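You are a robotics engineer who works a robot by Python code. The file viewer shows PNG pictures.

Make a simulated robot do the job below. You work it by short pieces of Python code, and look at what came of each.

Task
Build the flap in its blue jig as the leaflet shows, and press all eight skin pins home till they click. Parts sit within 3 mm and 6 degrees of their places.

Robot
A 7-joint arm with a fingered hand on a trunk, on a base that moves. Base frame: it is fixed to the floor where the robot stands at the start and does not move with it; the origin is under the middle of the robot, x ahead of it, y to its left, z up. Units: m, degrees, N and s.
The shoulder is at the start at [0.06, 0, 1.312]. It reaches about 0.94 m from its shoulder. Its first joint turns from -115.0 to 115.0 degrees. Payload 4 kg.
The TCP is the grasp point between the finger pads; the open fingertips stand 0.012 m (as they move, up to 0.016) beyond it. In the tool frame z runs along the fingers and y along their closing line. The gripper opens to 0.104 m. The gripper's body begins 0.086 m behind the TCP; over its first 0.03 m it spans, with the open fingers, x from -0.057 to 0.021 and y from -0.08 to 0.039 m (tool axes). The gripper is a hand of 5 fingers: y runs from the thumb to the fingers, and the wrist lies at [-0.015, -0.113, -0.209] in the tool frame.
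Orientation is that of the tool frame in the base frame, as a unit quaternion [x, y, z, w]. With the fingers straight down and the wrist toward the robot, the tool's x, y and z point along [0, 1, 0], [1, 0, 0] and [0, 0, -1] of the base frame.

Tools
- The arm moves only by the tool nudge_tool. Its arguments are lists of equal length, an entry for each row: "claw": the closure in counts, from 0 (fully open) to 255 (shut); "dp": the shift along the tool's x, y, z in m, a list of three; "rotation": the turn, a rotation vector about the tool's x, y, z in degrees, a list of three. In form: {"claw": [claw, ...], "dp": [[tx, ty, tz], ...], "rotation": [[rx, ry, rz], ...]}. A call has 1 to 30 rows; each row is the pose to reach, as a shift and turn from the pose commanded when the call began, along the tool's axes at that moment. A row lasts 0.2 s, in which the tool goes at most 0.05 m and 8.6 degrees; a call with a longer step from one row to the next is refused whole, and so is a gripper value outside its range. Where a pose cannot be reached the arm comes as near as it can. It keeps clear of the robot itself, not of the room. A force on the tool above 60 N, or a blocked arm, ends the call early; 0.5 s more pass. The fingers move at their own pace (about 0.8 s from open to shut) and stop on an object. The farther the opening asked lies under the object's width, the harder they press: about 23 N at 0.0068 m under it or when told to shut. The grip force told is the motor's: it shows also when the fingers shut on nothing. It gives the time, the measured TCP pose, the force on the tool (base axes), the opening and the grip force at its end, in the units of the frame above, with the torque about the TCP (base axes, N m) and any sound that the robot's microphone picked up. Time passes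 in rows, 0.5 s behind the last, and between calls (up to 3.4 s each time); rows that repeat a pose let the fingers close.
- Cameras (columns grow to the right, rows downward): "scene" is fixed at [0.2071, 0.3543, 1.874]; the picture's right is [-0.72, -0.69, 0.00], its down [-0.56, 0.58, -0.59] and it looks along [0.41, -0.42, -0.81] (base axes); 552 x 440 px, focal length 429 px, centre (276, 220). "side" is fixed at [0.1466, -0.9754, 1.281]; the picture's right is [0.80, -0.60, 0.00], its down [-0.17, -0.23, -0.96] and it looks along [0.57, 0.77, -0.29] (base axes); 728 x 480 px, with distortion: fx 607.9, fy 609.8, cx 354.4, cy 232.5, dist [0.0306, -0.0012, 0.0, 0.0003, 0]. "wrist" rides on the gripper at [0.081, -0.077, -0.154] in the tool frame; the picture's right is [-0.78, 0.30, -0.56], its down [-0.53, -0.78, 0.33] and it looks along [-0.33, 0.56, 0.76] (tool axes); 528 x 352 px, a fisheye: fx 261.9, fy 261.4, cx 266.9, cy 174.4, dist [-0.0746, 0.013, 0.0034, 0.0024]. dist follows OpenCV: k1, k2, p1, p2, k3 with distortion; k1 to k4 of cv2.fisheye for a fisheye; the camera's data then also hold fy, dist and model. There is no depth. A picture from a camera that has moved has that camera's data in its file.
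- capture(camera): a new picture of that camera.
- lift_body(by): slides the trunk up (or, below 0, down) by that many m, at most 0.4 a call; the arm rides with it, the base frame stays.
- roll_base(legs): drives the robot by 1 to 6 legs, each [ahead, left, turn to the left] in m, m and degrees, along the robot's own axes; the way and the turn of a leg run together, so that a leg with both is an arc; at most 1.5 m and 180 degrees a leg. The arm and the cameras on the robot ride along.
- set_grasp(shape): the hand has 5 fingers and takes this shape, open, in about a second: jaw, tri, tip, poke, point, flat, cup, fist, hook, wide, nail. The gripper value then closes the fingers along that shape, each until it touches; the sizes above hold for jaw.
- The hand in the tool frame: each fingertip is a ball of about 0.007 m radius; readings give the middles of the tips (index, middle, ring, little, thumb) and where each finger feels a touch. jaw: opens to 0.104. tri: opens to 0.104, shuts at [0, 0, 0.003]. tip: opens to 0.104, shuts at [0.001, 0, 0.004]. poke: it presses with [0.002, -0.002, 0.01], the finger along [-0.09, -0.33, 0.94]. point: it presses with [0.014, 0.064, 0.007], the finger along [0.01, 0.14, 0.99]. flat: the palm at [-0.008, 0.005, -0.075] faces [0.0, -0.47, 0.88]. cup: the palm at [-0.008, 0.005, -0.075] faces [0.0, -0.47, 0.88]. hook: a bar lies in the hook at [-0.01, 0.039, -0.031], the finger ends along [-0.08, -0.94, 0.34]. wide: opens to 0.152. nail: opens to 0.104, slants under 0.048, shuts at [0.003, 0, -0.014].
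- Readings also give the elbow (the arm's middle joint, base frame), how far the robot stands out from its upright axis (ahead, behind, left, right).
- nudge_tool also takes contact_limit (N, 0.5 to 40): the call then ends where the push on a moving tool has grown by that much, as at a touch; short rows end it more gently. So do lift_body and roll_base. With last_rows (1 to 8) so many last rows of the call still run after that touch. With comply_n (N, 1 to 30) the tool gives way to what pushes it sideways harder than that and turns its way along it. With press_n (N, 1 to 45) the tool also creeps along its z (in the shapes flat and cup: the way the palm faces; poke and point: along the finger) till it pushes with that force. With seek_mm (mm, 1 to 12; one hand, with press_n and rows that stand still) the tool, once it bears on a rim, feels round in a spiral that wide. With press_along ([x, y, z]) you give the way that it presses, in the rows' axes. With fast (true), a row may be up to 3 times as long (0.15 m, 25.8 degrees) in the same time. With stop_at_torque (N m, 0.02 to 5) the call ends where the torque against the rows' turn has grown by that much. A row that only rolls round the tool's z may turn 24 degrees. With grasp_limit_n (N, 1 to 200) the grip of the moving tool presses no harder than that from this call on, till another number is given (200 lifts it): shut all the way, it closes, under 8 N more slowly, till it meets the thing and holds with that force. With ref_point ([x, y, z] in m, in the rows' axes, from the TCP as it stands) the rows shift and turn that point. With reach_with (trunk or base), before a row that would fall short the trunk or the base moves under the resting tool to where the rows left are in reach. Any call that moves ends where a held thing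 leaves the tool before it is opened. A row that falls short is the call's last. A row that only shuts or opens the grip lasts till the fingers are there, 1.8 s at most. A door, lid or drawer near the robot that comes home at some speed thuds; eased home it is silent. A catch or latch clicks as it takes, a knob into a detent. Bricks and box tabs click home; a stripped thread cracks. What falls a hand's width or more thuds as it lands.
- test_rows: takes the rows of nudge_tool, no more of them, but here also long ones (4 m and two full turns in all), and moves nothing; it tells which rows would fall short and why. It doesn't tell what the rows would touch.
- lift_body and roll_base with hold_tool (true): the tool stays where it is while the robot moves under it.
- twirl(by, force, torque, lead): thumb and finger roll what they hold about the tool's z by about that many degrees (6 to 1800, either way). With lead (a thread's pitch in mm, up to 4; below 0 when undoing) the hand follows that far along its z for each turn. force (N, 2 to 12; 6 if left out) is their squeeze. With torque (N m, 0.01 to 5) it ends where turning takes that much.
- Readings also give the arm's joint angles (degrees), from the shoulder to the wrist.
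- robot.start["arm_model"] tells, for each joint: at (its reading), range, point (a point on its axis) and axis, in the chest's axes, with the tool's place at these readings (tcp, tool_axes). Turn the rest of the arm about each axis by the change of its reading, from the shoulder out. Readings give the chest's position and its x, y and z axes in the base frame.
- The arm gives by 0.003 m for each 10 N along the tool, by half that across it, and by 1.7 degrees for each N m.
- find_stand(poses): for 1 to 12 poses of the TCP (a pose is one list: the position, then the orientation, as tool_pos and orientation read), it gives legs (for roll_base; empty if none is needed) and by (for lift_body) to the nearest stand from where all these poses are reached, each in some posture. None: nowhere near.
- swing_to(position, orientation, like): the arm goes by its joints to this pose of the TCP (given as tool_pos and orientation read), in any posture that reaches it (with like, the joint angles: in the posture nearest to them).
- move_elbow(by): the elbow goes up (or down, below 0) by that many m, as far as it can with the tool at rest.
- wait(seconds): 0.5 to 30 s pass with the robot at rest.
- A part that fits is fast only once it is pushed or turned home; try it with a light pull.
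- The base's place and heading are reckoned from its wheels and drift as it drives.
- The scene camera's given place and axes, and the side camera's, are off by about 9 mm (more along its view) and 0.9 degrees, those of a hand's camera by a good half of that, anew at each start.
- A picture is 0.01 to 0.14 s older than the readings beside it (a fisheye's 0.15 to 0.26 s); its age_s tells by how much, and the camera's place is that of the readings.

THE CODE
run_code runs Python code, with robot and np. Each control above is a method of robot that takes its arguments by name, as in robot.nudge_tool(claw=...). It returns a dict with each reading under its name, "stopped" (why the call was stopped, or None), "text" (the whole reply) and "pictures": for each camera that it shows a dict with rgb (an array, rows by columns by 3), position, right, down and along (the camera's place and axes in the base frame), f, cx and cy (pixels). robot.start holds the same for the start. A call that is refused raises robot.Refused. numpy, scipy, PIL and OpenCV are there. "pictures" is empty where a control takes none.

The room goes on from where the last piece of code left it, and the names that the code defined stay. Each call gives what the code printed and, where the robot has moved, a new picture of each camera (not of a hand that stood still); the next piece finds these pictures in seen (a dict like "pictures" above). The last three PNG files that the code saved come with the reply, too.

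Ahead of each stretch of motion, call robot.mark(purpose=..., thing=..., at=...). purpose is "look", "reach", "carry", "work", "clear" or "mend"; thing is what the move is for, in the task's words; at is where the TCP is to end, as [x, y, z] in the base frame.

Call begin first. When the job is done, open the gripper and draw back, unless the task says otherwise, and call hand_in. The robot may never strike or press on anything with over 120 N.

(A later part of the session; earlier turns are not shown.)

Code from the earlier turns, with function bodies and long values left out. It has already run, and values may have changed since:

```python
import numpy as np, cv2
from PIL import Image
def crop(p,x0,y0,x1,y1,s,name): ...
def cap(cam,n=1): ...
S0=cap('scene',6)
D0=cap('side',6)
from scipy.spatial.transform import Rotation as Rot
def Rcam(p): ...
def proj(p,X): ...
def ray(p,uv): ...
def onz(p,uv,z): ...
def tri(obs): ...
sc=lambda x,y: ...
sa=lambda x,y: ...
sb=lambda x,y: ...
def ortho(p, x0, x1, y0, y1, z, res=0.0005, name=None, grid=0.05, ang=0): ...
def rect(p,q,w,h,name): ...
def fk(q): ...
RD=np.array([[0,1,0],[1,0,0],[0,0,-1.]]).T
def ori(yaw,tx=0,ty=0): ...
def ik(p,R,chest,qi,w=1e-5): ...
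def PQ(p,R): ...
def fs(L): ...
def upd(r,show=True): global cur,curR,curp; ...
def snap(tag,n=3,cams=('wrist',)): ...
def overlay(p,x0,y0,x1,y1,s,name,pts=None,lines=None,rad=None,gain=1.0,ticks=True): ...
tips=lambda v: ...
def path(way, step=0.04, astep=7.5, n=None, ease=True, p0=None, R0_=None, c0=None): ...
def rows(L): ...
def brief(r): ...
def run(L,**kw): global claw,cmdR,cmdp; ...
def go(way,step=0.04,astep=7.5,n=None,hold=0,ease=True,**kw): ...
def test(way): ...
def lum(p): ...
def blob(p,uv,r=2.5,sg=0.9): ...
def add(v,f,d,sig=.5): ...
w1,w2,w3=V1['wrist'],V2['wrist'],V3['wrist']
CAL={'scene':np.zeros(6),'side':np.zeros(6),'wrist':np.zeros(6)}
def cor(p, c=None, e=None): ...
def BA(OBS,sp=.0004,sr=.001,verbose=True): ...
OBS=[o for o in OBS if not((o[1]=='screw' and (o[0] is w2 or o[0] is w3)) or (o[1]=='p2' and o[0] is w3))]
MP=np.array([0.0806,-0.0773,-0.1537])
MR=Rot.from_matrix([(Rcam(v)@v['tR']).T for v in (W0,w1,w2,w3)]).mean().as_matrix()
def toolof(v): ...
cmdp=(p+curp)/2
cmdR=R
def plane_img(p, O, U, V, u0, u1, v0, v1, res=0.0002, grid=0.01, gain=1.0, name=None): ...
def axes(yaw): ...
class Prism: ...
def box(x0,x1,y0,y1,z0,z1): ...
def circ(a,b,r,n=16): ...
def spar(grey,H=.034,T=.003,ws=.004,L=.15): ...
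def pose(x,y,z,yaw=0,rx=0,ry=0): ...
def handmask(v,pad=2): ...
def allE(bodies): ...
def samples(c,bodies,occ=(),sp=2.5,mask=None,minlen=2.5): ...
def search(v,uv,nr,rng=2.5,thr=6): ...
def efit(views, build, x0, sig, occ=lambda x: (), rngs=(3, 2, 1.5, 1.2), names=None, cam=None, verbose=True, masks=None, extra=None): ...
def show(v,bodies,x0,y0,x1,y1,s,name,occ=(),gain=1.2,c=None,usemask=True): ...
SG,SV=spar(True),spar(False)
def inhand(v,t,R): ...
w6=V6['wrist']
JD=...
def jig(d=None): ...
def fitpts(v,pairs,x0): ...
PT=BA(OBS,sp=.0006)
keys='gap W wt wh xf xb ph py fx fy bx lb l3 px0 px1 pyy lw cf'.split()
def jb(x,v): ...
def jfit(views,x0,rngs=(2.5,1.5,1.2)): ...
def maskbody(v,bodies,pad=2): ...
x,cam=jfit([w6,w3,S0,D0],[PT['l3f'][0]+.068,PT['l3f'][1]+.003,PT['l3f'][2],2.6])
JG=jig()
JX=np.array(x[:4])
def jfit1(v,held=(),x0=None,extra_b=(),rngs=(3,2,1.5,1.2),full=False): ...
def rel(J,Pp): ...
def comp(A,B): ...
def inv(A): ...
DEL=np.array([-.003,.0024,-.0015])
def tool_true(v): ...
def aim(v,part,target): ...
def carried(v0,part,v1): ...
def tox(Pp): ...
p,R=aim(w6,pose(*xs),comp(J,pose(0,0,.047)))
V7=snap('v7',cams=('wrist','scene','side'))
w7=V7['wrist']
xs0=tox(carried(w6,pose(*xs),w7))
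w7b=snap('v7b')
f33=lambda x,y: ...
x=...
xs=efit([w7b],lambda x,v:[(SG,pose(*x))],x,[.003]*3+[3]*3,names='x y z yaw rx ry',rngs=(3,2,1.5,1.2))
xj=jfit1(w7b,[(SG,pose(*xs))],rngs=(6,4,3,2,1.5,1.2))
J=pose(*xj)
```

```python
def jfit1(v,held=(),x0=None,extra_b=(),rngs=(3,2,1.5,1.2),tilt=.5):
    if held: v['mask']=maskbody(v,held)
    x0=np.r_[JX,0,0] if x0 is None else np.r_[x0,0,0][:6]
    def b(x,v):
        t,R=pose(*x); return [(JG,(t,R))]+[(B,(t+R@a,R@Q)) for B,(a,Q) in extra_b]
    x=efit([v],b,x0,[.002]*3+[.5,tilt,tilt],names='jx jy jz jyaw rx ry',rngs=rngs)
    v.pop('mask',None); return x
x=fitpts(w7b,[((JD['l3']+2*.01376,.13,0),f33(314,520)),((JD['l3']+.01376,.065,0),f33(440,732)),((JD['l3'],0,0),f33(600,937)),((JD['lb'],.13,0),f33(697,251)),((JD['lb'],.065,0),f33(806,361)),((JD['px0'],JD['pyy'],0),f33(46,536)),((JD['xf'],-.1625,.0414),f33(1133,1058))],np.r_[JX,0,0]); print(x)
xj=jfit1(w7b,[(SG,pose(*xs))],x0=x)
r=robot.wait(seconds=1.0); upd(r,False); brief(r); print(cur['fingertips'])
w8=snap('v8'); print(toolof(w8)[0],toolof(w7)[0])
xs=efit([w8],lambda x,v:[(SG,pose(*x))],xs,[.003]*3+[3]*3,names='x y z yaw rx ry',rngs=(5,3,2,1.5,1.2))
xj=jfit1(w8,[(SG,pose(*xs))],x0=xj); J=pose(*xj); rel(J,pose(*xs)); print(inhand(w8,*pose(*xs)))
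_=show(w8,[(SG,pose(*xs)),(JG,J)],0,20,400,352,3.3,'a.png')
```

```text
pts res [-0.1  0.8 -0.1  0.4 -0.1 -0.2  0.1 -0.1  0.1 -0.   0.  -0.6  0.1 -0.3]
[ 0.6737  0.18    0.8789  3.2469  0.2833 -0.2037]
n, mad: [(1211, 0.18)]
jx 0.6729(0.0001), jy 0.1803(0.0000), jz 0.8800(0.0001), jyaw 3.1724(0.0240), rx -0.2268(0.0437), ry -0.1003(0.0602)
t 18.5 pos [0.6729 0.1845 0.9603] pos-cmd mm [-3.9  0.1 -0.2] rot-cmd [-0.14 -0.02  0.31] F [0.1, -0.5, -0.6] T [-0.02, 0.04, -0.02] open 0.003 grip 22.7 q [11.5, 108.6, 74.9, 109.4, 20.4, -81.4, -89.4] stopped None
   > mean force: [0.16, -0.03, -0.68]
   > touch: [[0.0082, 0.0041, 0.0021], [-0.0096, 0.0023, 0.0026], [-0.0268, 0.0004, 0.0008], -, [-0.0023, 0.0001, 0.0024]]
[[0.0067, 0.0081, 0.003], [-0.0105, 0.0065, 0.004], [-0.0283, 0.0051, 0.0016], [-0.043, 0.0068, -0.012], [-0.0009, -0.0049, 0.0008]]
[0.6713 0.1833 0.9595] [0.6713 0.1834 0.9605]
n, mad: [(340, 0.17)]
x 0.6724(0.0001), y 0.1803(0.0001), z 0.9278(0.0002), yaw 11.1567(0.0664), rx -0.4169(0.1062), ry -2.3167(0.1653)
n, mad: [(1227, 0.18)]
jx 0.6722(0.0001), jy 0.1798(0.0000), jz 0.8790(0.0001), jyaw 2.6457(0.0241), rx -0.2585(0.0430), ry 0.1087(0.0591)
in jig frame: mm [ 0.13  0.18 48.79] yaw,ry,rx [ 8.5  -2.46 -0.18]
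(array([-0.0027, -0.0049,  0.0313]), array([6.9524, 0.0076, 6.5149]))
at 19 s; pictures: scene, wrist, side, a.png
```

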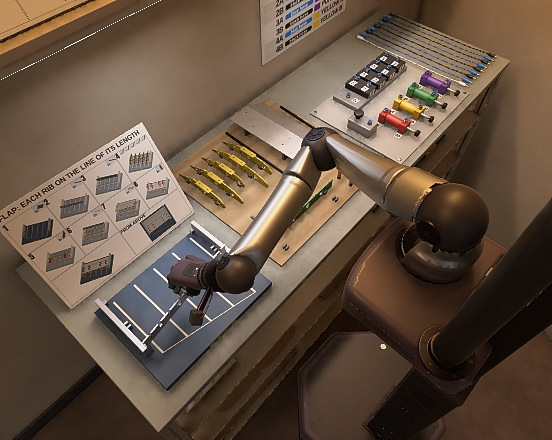

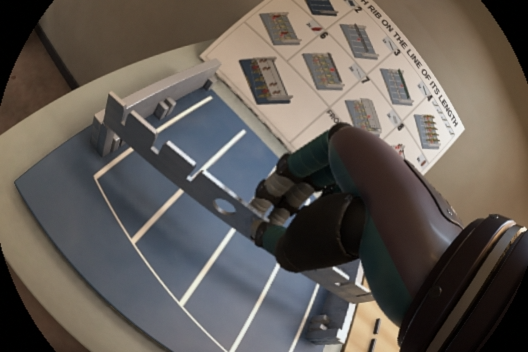

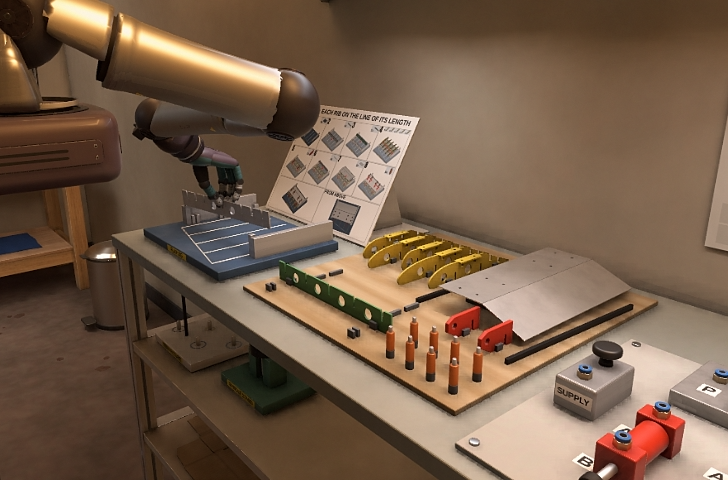

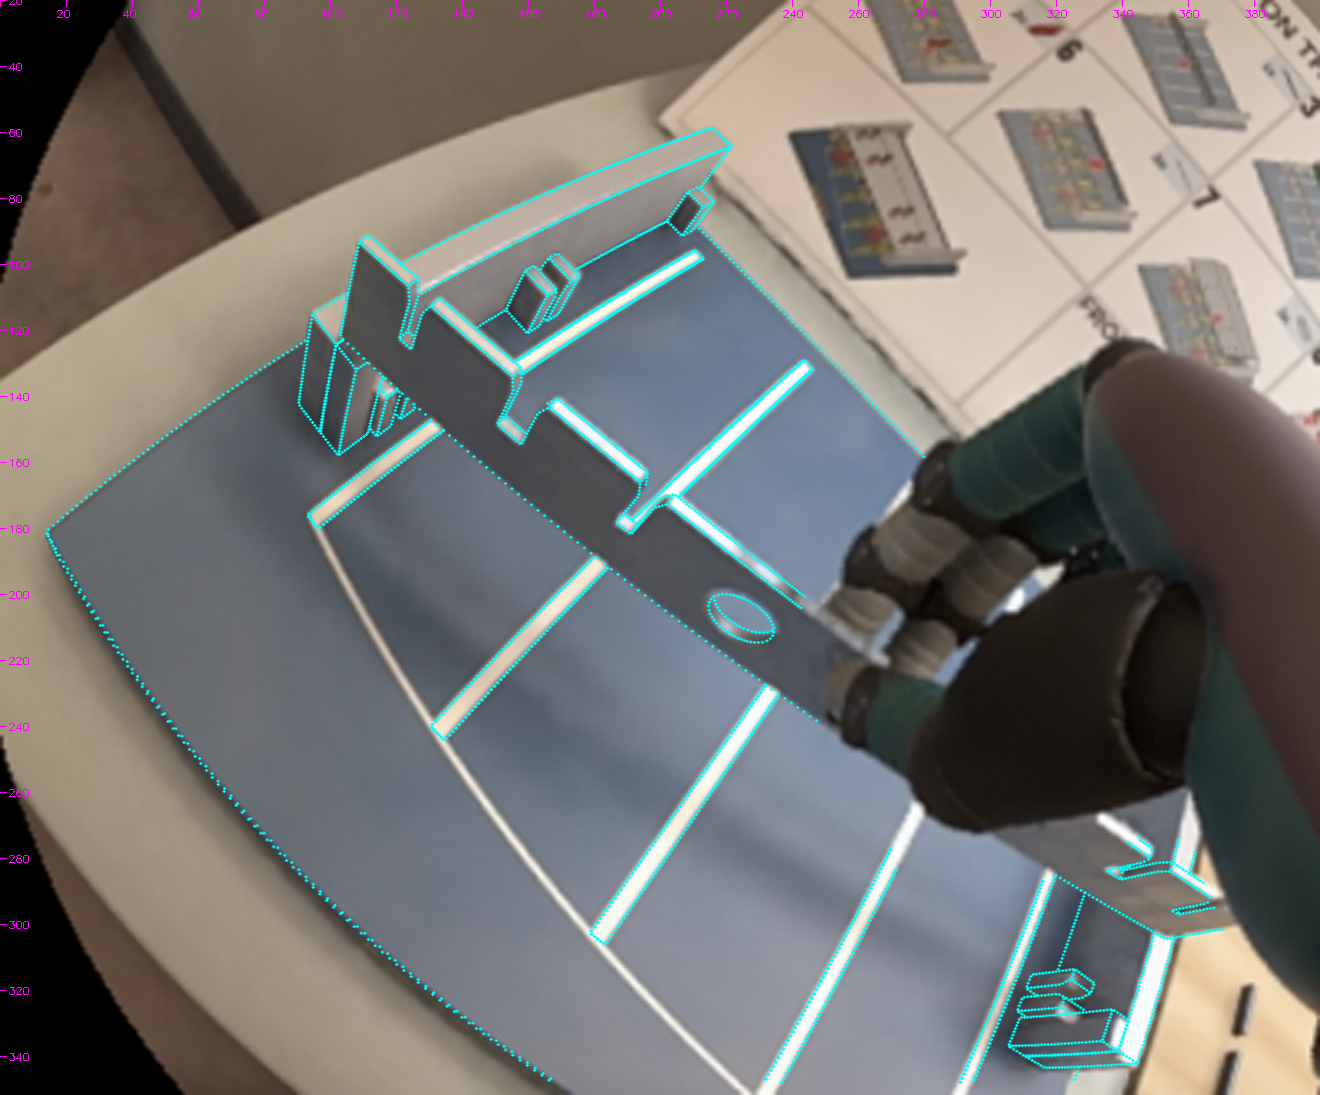

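```python
w8['mask']=maskbody(w8,[(SG,pose(*xs))])
x=fitpts(w8,[((JD['l3']+2*.01376,.13,0),f33(315,520)),((JD['l3']+.01376,.065,0),f33(440,732)),((JD['l3'],0,0),f33(599,937)),((JD['lb'],.13,0),f33(700,254)),((JD['lb'],.065,0),f33(809,365)),((JD['px0'],JD['pyy'],0),f33(48,533)),((JD['xf'],-.1625,.0414),f33(1130,1060))],np.r_[JX,0,0]); print(x)
a=show(w8,[(JG,pose(*xj))],220,270,370,352,8,None); b=show(w8,[(JG,pose(*x))],220,270,370,352,8,None)
Image.fromarray(np.vstack([a,b])).save('a.png')
overlay(w8,80,85,190,165,11,'b.png',gain=1.3)
```

```text
pts res [ 0.2  0.6  0.1  0.3 -0.1 -0.1 -0.  -0.2 -0.3 -0.3  0.1 -0.6  0.1  0.1]
[ 0.6734  0.1795  0.8771  2.8044  0.4325 -0.014 ]
at 19 s; pictures: a.png, b.png
```

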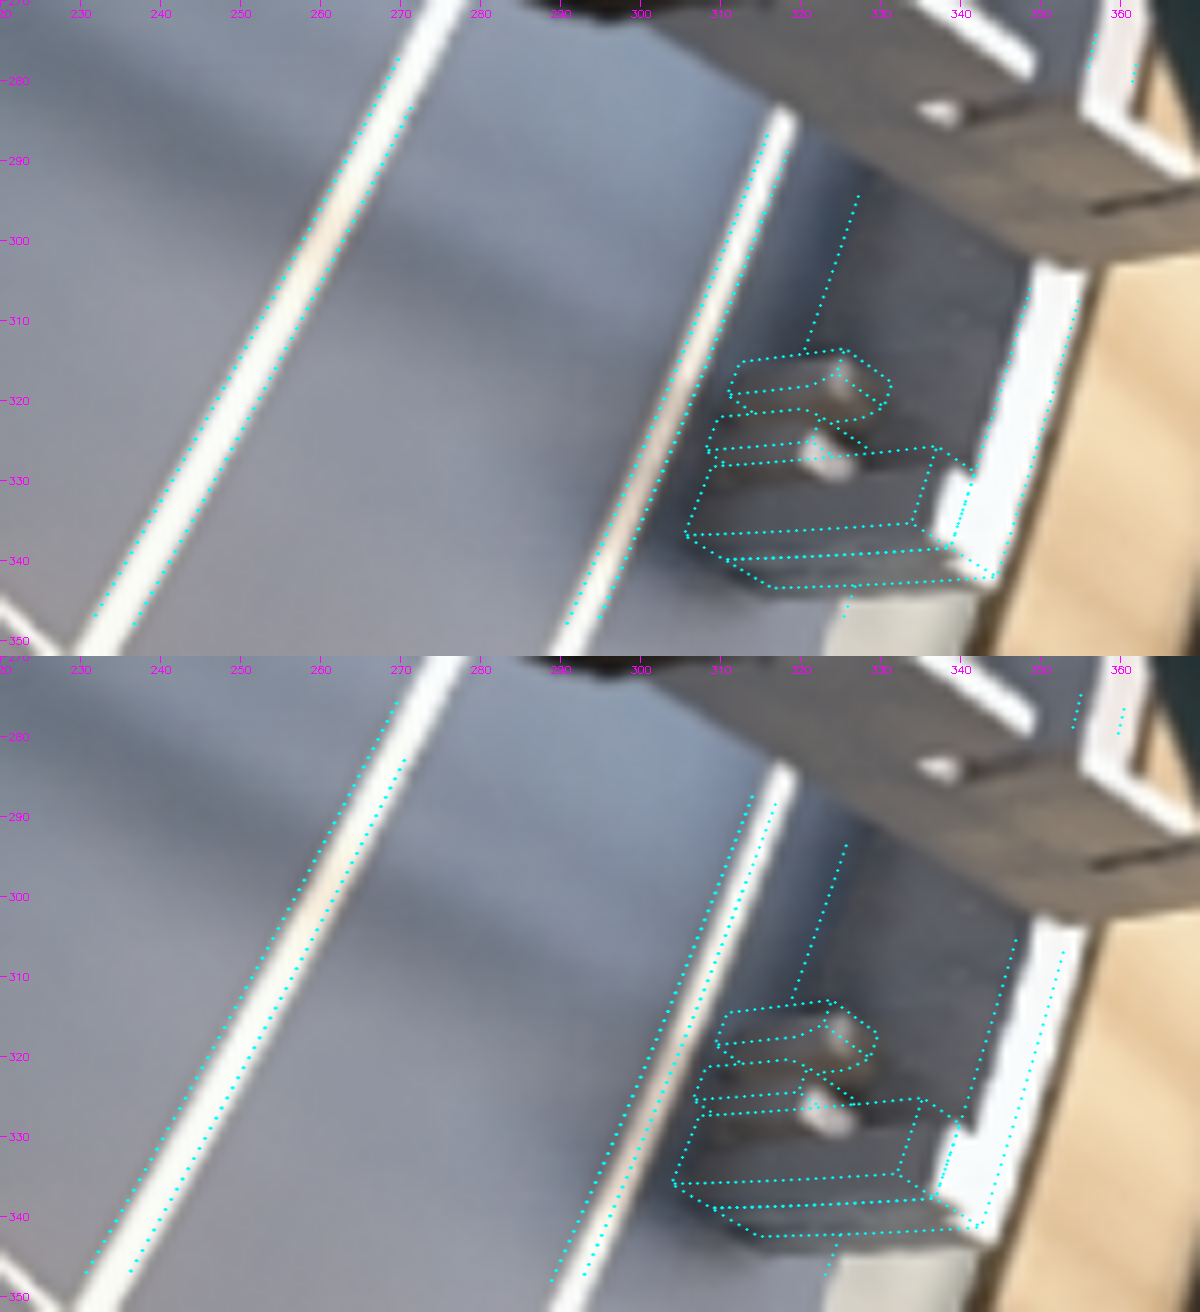

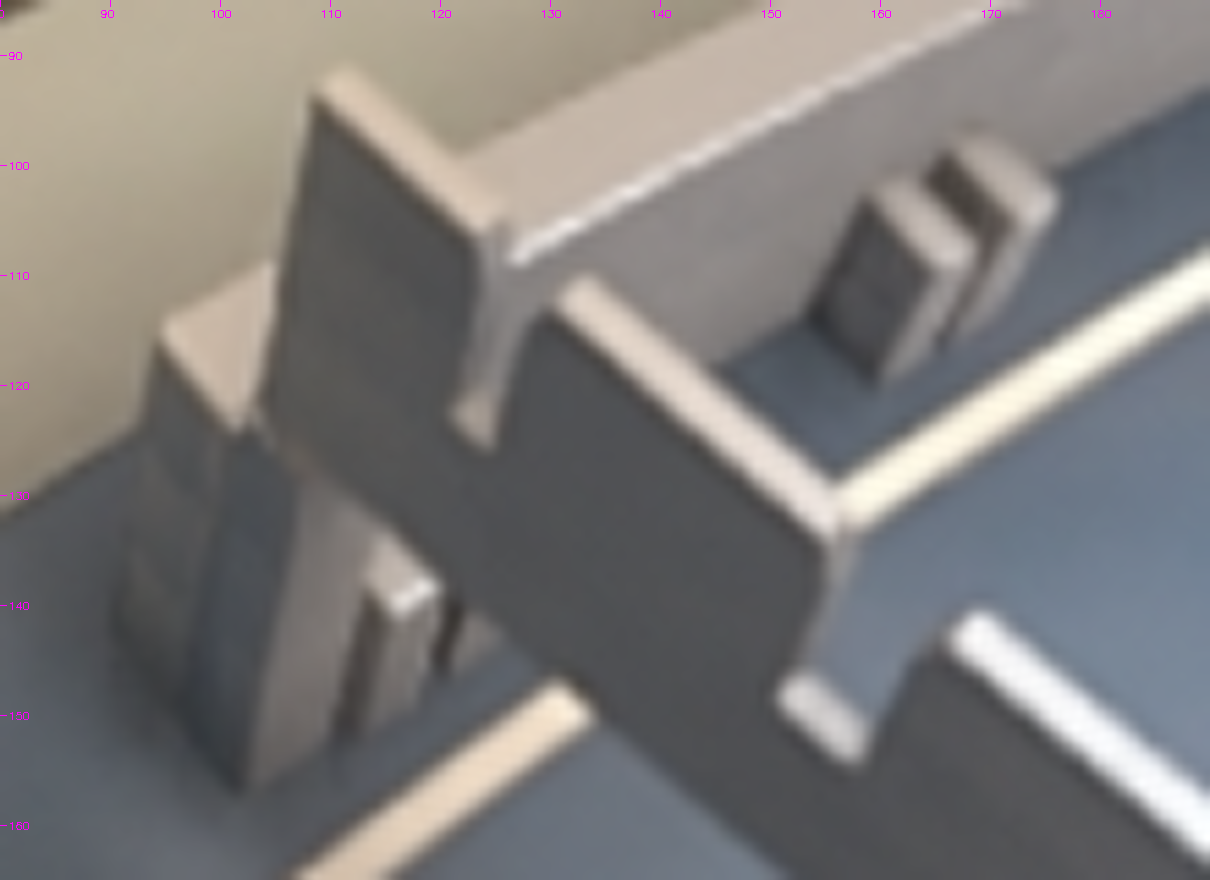

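```python
def jig(d=None):
    d=d or JD; g=type('o',(),d); B=[box(g.px0,g.px1,-g.pyy,g.pyy,-.016,0)]
    for s in (1,-1):
        B.append(Prism([(s*g.W,0),(s*(g.W+g.wt),0),(s*(g.W+g.wt),g.wh),(s*g.W,g.wh)],(1,2),g.xf,g.xb))
        lo,hi=sorted((s*g.py,s*g.W))
        for x in (0,g.gap):
            for k in (1,-1):
                p=Prism([(x+k*g.sw,0),(x+k*g.pt,0),(x+k*g.pt,g.ph),(x+k*(g.sw+g.cf),g.ph),(x+k*g.sw,g.ph-.004)],(0,2),lo,hi); B.append(p)
        lo,hi=sorted((s*g.fy,s*g.W)); B.append(box(g.tf,g.fx,lo,hi,0,g.wh)); B.append(box(g.bx,g.bx2,lo,hi,0,g.bh))
    for k in range(-2,3): B.append(box(g.l3+k*g.dl*.8,g.lb,k*.065-g.lw,k*.065+g.lw,0,.0002))
    return B
JD.update(pt=.008,tf=-.020,fx=-.011,bx2=.166,bh=.018,dl=.0172)
for k in 'xf xb bx lb l3 px0 px1'.split(): JD[k]+=.0007
keys='gap W wt wh xf xb ph py fx fy bx lb l3 px0 px1 pyy lw cf pt tf bx2 bh sw dl'.split()
w8['e']=np.zeros(6); w8['e'][:3]=JX[:3]-xj[:3]
_samples=samples
def samples(c,bodies,occ=(),sp=1.8,mask=None,minlen=2.5): return _samples(c,bodies,occ,sp,mask,minlen)
x,cam=jfit([w6,w8,w3,S0,D0],JX-[.0007,0,0,0],rngs=(2.5,2,1.5,1.2,1.2))
a=show(w8,jb(x,0),290,300,370,352,11,None,c=cam(x,w8)); b=show(w6,jb(x,0),60,125,140,180,11,None,c=cam(x,w6)); c=show(w8,jb(x,0),105,90,185,155,11,None,c=cam(x,w8))
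Image.fromarray(np.vstack([a,b,c])).save('a.png')
```

```text
n, mad: [(1943, 0.14), (1705, 0.14), (740, 0.15), (1599, 0.09), (1221, 0.27)]
x 0.6712(0.0003), y 0.1811(0.0003), z 0.8806(0.0003), yaw 2.4634(0.0284), gap 0.0701(0.0002), W 0.1507(0.0001), wt 0.0119(0.0001), wh 0.0415(0.0001), xf -0.0217(0.0002), xb 0.1678(0.0004), ph 0.0197(0.0003), py 0.1389(0.0001), fx -0.0109(0.0003), fy 0.1412(0.0001), bx 0.1569(0.0004), lb 0.1561(0.0004), l3 -0.0690(0.0002), px0 -0.1087(0.0002), px1 0.1688(0.0002), pyy 0.1798(0.0001), lw 0.0025(0.0000), cf 0.0018(0.0003), pt 0.0089(0.0001), tf -0.0216(0.0002), bx2 0.1678(0.0008), bh 0.0174(0.0005), sw 0.0019(0.0002), dl 0.0175(0.0002)
[[-0.81 -0.51  0.39  0.01  0.06 -0.04]
 [ 0.46 -0.24  0.11  0.06 -0.02 -0.06]
 [ 0.18  0.44 -1.1  -0.1  -0.    0.01]
 [-0.09 -0.16  0.02 -0.06  0.03  0.03]
 [ 0.29  0.49  0.57  0.02  0.04 -0.01]]
at 19 s; pictures: a.png
```

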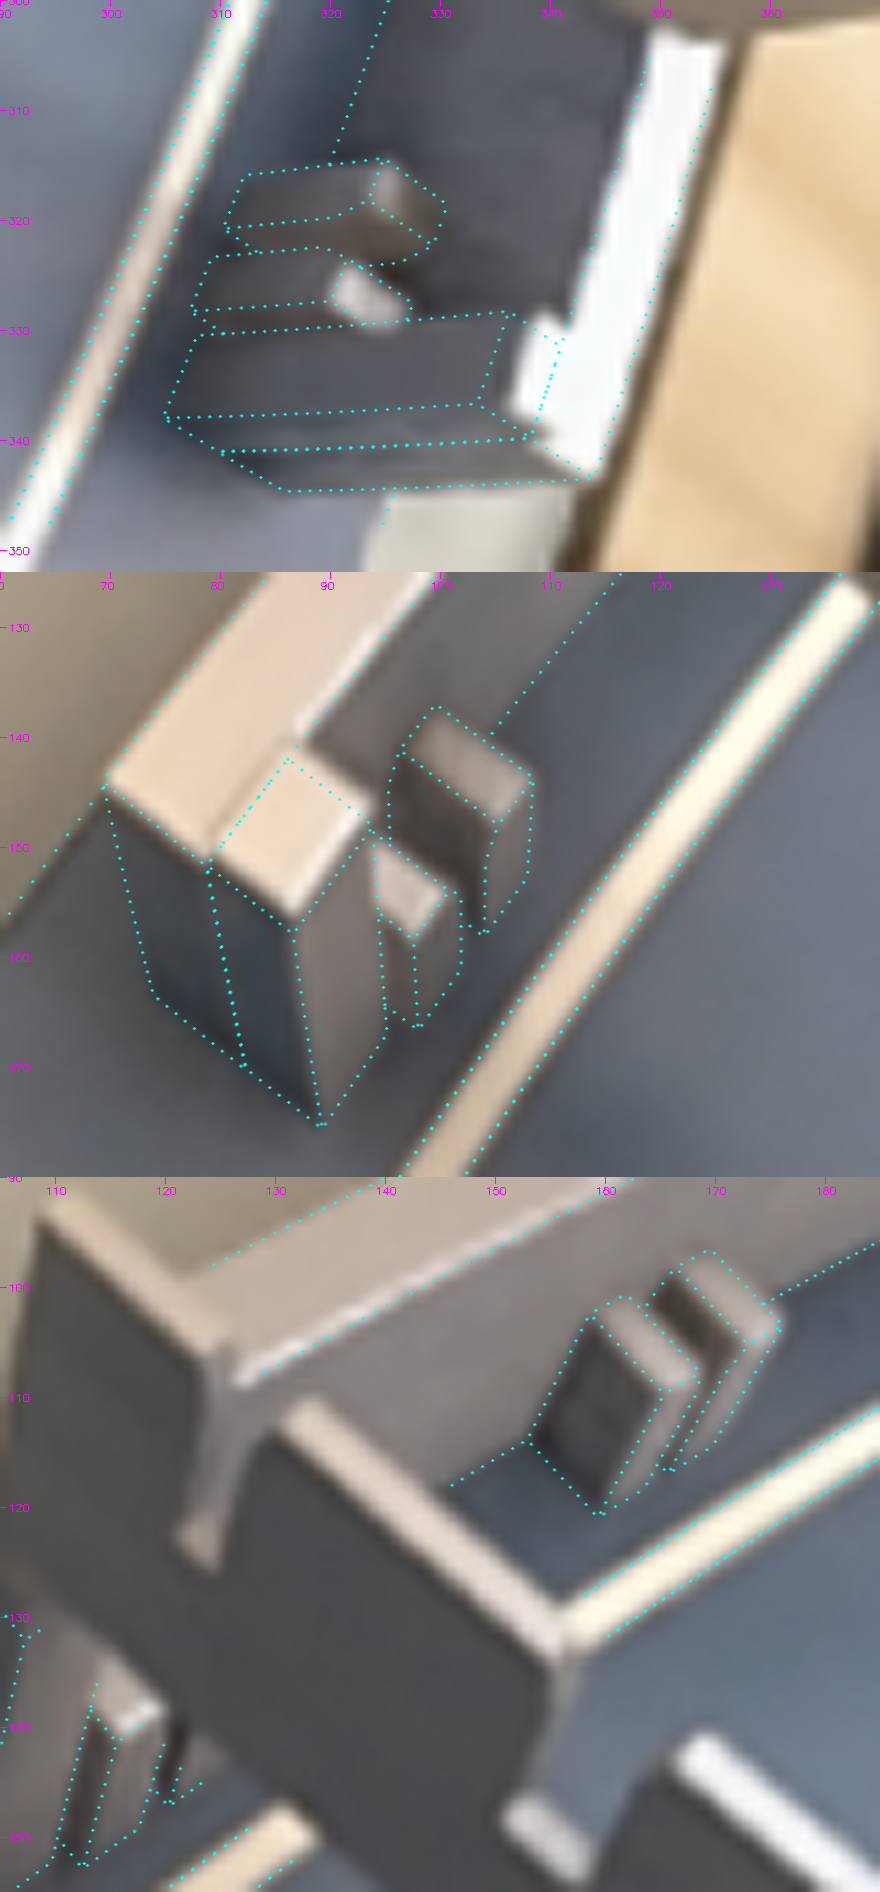

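```python
JD.update(zip(keys,x[4:4+len(keys)])); JD['gap']=.070; JG=jig(); JX=np.array(x[:4]); w8.pop('e')
def measure(v,B,x0,extra_b=(),rngs=(4,3,2,1.5,1.2),sig=(.003,3),jr=(3,2,1.5,1.2),img=(0,20,400,352,3.3)):
    global xs,xj,J
    v.pop('mask',None)
    xs=efit([v],lambda x,v:[(B,pose(*x))],x0,[sig[0]]*3+[sig[1]]*3,names='x y z yaw rx ry',rngs=rngs)
    xj=jfit1(v,[(B,pose(*xs))],extra_b=extra_b,rngs=jr); J=pose(*xj); t,e=rel(J,pose(*xs)); print('in hand',inhand(v,*pose(*xs)))
    if img: show(v,[(B,pose(*xs)),(JG,J)]+[(b,comp(J,q)) for b,q in extra_b],*img,'a.png')
    return t,e
measure(w8,SG,xs,img=None)
p,R=aim(w8,pose(*xs),comp(J,pose(0,0,.045)))
go([(p,R)],step=.005,astep=2,hold=3)
w9=snap('v9')
_=measure(w9,SG,tox(carried(w8,pose(*xs),w9))); print(cur['fingertips'])
```

```text
n, mad: [(466, 0.18)]
x 0.6724(0.0001), y 0.1802(0.0001), z 0.9278(0.0002), yaw 11.1579(0.0562), rx -0.4243(0.0906), ry -2.3067(0.1456)
n, mad: [(1711, 0.14)]
jx 0.6707(0.0001), jy 0.1797(0.0000), jz 0.8792(0.0001), jyaw 2.5297(0.0186), rx -0.0947(0.0337), ry 0.0049(0.0449)
in jig frame: mm [ 1.7   0.37 48.6 ] yaw,ry,rx [ 8.62 -2.33 -0.33]
in hand (array([-0.0027, -0.005 ,  0.0313]), array([6.9627, 0.0009, 6.5131]))
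t 20.6 pos [0.6738 0.1827 0.9559] pos-cmd mm [-3.2 -1.5 -1.1] rot-cmd [-0.36 -0.45  0.1 ] F [-0.1, -4.4, 0.2] T [-0.05, -0.02, -0.14] open 0.0024 grip 23.0 q [8.4, 111.1, 77.6, 106.5, 21.6, -88.7, -84.9] stopped None
   > mean force: [0.46, -4.27, 0.6]
   > touch: [[0.0113, 0.0041, 0.0024], [-0.0102, -0.0012, 0.0032], -, -, [0.0023, -0.0015, 0.0018]]
   > joints allow a turn about the tool's z of: [20.0, -70.0]
n, mad: [(121, 0.55)]
x 0.6734(0.0003), y 0.1787(0.0002), z 0.9259(0.0004), yaw 1.4465(0.1356), rx -0.3516(0.2278), ry -0.7291(0.5951)
n, mad: [(1764, 0.16)]
jx 0.6720(0.0001), jy 0.1806(0.0000), jz 0.8805(0.0001), jyaw 2.4845(0.0180), rx -0.0929(0.0342), ry 0.0637(0.0385)
in jig frame: mm [ 1.24 -2.02 45.33] yaw,ry,rx [-1.04 -0.79 -0.26]
in hand (array([-0.0025, -0.0043,  0.0304]), array([ 6.7601, -0.0322,  7.3306]))
[[0.0099, 0.0088, 0.0022], [-0.0107, 0.0047, 0.0025], [-0.0278, 0.0025, -0.0015], [-0.0432, 0.0065, -0.0114], [0.0039, -0.0047, 0.0022]]
at 21 s; pictures: scene, wrist, side, a.png
```

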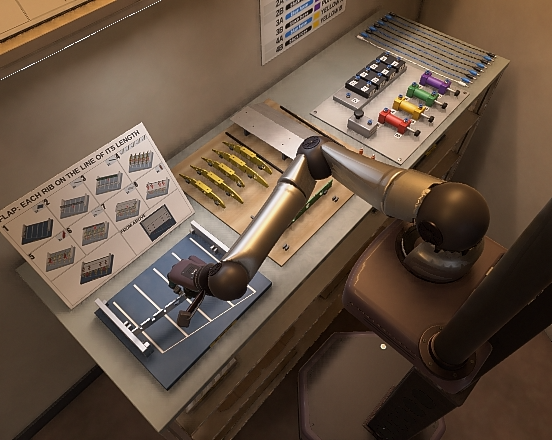

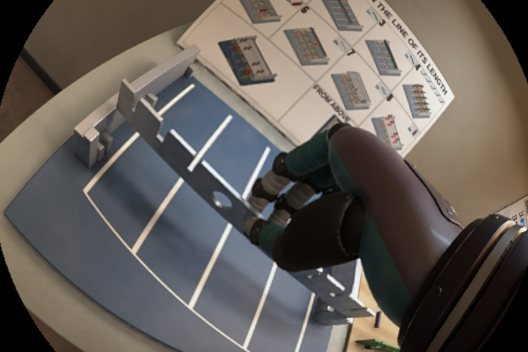

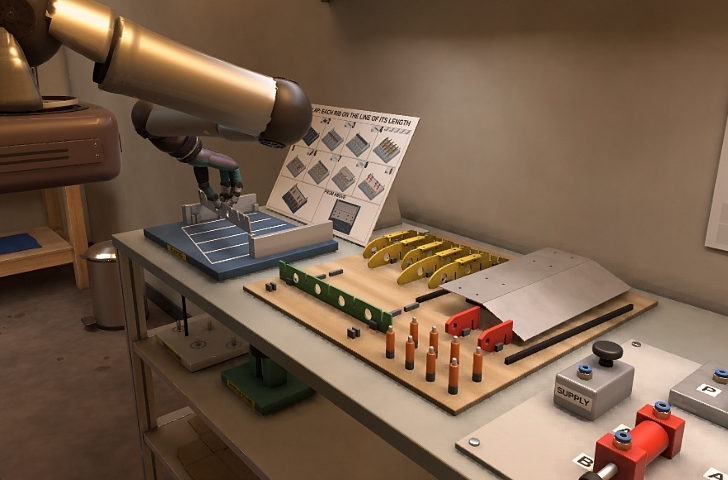

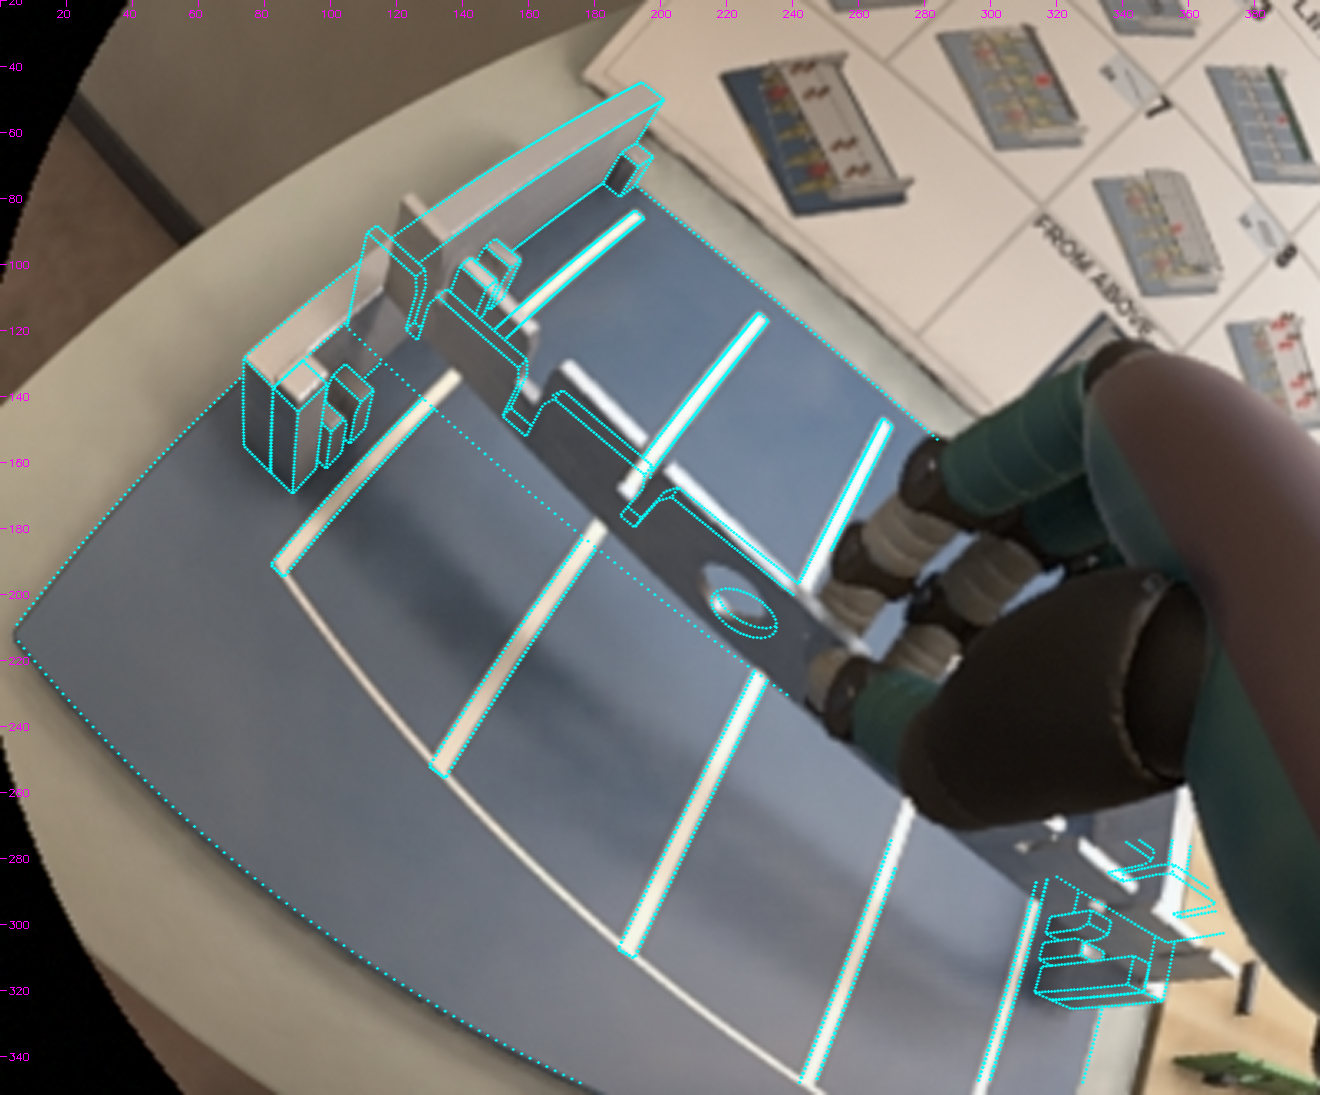

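```python
x=fitpts(w9,[((-.0015,.15,.034),f33(401,200)),((-.0015,.15,0),f33(385,287)),((-.0015,.0325,.017),f33(730,590)),((0,.065,.017),f33(627,490)),((0,.0975,.017),f33(527,388)),((0,-.15,.034),f33(1236,972))],[.67,.18,.925,-5,0,0])
_=measure(w9,SG,x,rngs=(3,2,1.5,1.2))
for u in (.15,-.15): print(comp(inv(J),comp(pose(*xs),pose(0,u,0)))[0])
overlay(w9,90,60,190,140,12,'b.png',gain=1.3)
overlay(w9,220,140,340,280,8,'c.png',gain=1.6)
```

```text
pts res [-0.3 -0.  -0.2  0.3 -0.4  0.7  0.2 -0.9  0.7 -0.1 -0.  -0. ]
n, mad: [(484, 0.21)]
x 0.6728(0.0001), y 0.1825(0.0001), z 0.9250(0.0002), yaw -5.1689(0.0595), rx -0.9551(0.0954), ry -3.5323(0.1483)
n, mad: [(1741, 0.15)]
jx 0.6720(0.0001), jy 0.1806(0.0000), jz 0.8805(0.0001), jyaw 2.4872(0.0183), rx -0.1031(0.0346), ry 0.0616(0.0383)
in jig frame: mm [ 0.8   1.81 44.49] yaw,ry,rx [-7.66 -3.58 -0.84]
in hand (array([ 0.0014, -0.0044,  0.0312]), array([ 4.089, -1.446, 13.907]))
[0.0209 0.1504 0.0423]
[-0.0193 -0.1468  0.0467]
at 21 s; pictures: a.png, b.png, c.png
```

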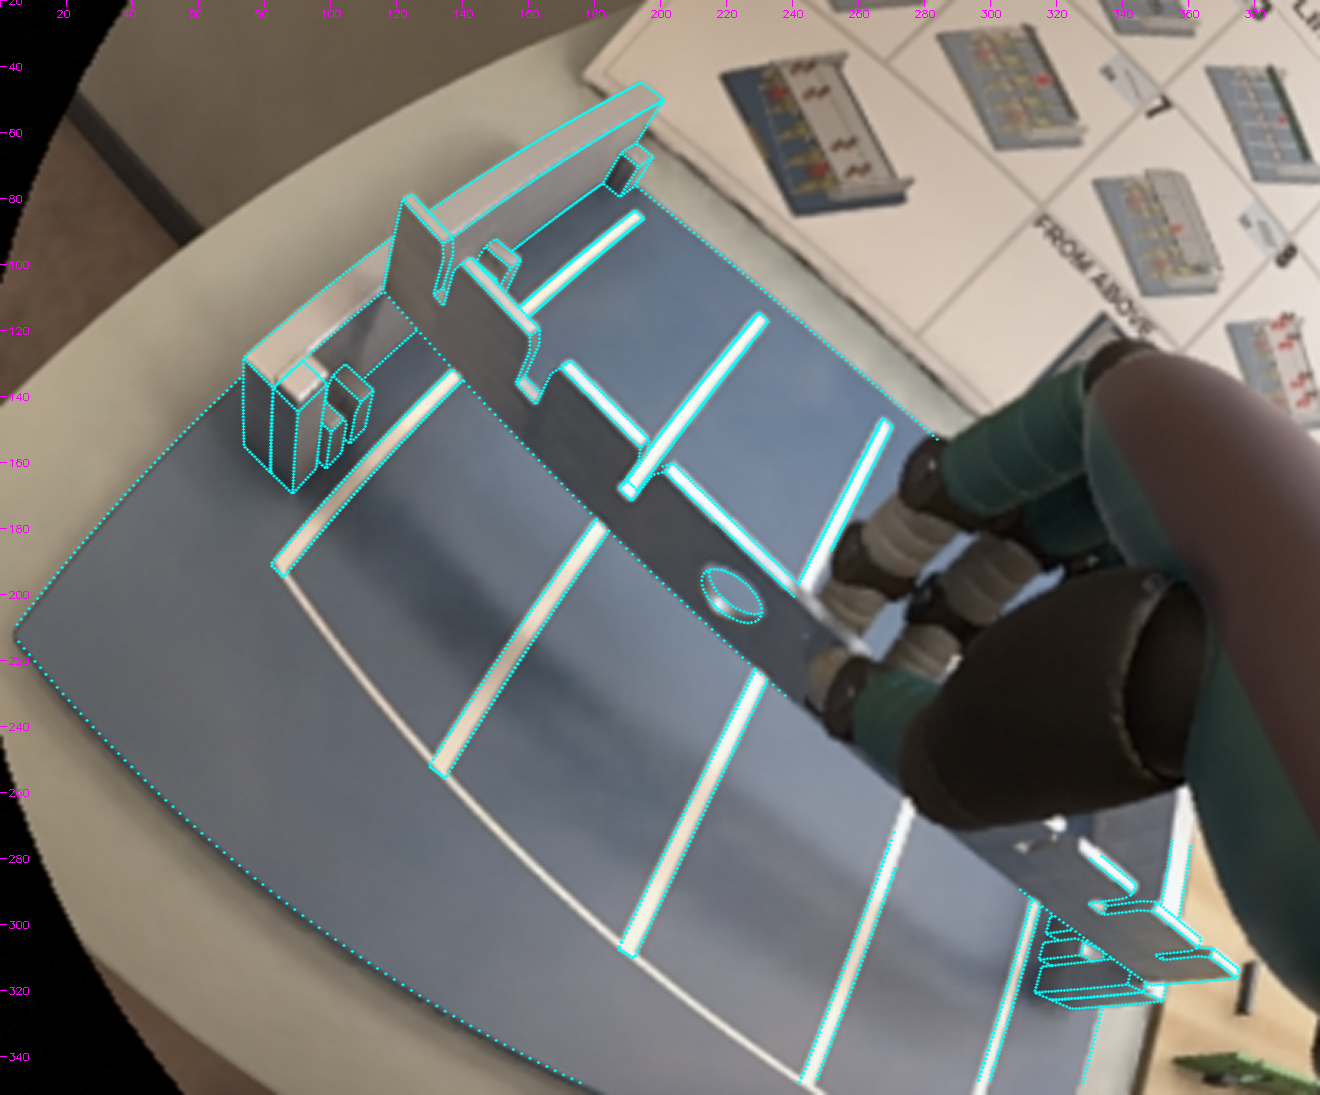

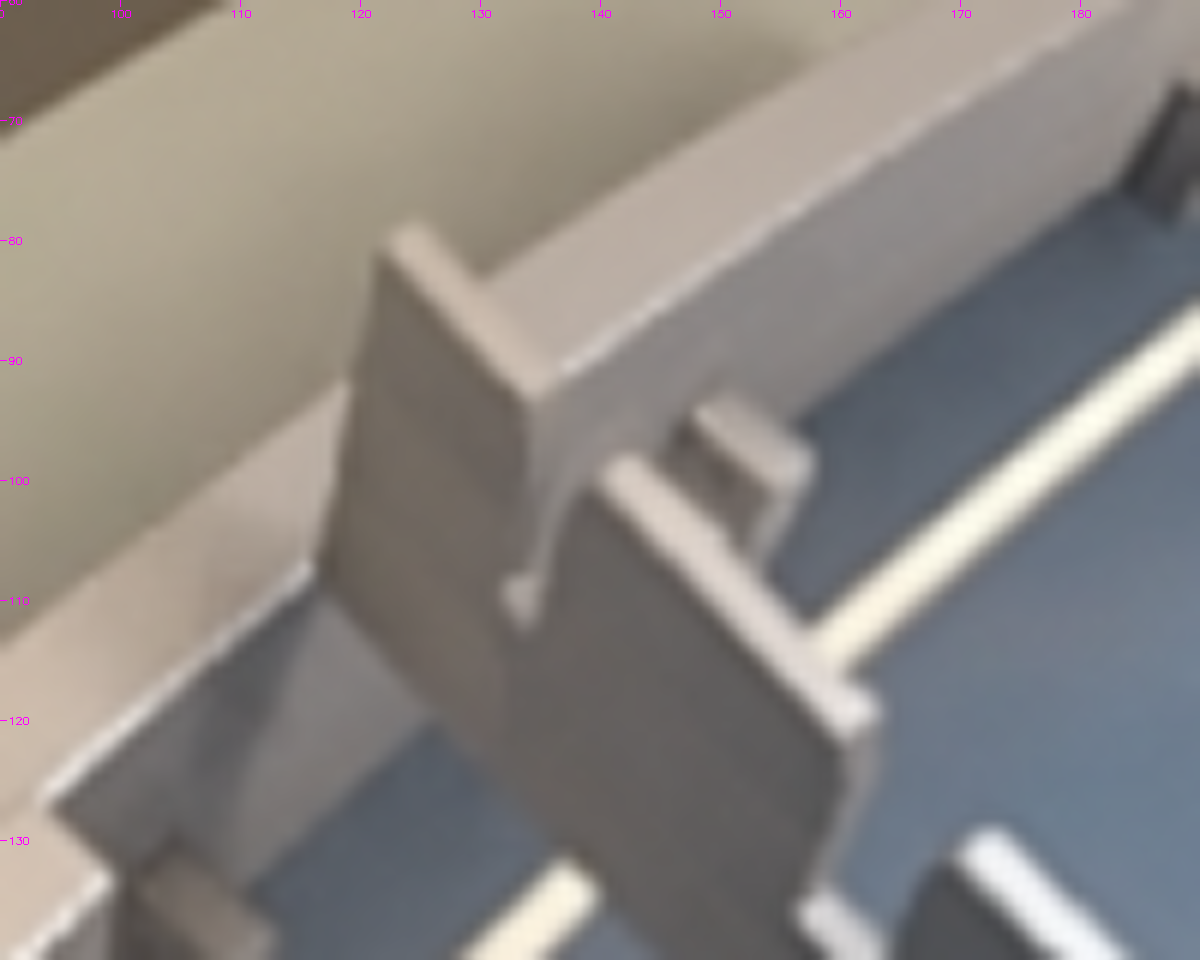

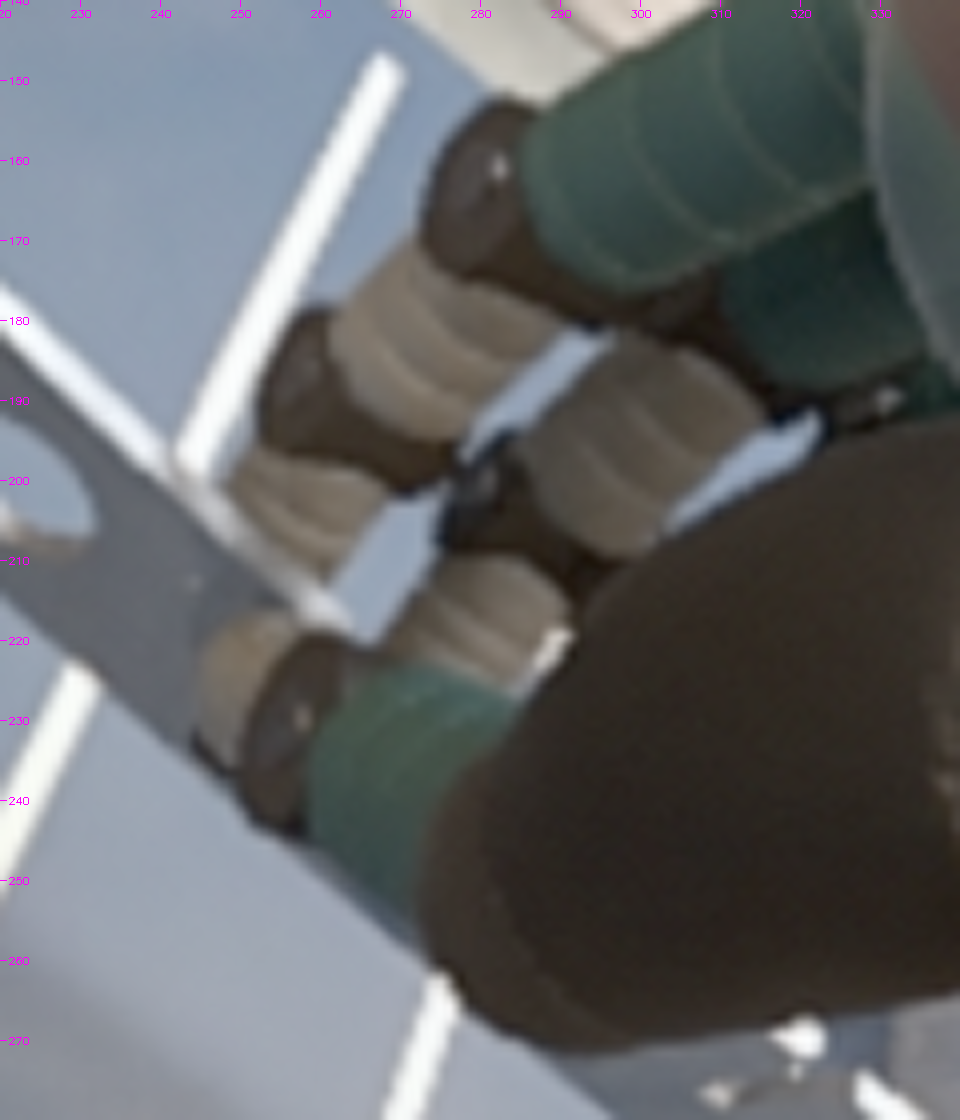

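```python
robot.mark(purpose='mend',thing='grey front spar',at=[0.674,0.182,0.962])
go([(cmdp+[0,-.001,.006],None)],n=3,hold=6,ease=False,grasp_limit_n=10)
w10=snap('v10'); print(cur['fingertips'])
def multi(v,B,x0,dy=(-8,-4,0,4,8),pivot=(0,0,0)):
    # try several yaws, keep the one whose edges are best supported
    best=None; mk=handmask(v); c=cor(v)
    for d in dy:
        T=comp(pose(*x0),comp(pose(*pivot),comp(pose(0,0,0,d),inv(pose(*pivot)))))
        x=efit([v],lambda x,v:[(B,pose(*x))],tox(T),[.003]*3+[3]*3,rngs=(7,5,3,2,1.5),verbose=False)
        ix,t,X,uv,nr=samples(c,[(B,pose(*x))],mask=mk); off,ok,w=search(v,uv,nr,1.5); sc_=(ok*w*np.exp(-(off/.6)**2)).mean()
        print(d,round(sc_,2),end='; ')
        if best is None or sc_>best[0]: best=(sc_,x)
    print(); return best[1]
_=measure(w10,SG,multi(w10,SG,tox(carried(w9,pose(*xs),w10))))
```

```text
t 22.5 pos [0.6715 0.182  0.9611] pos-cmd mm [-5.5 -1.2 -1.9] rot-cmd [-0.15 -0.35  0.52] F [0.3, 0.2, 0.1] T [0.01, 0.02, 0.0] open 0.0015 grip 9.9 q [8.7, 110.5, 78.0, 107.2, 22.4, -88.6, -85.3] stopped None
   > mean force: [-0.01, 0.07, -0.76]
   > touch: [[0.0067, 0.0034, 0.0029], [-0.0101, -0.0002, 0.0045], [-0.0257, -0.0021, -0.0001], -, [0.0002, -0.0016, 0.0024]]
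   > joints allow a turn about the tool's z of: [20.0, -70.0]
[[0.0056, 0.0076, 0.0033], [-0.0107, 0.0054, 0.0049], [-0.0268, 0.003, 0.0001], [-0.0432, 0.0065, -0.0114], [0.0008, -0.0074, 0.0025]]
-8 0.13; -4 0.15; 0 0.52; 4 0.73; 8 0.63; 
n, mad: [(470, 0.2)]
x 0.6723(0.0001), y 0.1824(0.0001), z 0.9288(0.0002), yaw 0.7007(0.0516), rx 1.1199(0.0977), ry -6.3227(0.1383)
n, mad: [(1849, 0.15)]
jx 0.6707(0.0001), jy 0.1815(0.0000), jz 0.8793(0.0001), jyaw 2.5809(0.0176), rx -0.0464(0.0343), ry 0.0459(0.0396)
in jig frame: mm [ 1.62  0.85 49.53] yaw,ry,rx [-1.89 -6.37  1.17]
in hand (array([-0.0004, -0.0031,  0.0322]), array([0.9936, 0.7333, 8.5722]))
at 23 s; pictures: scene, wrist, side, a.png
```

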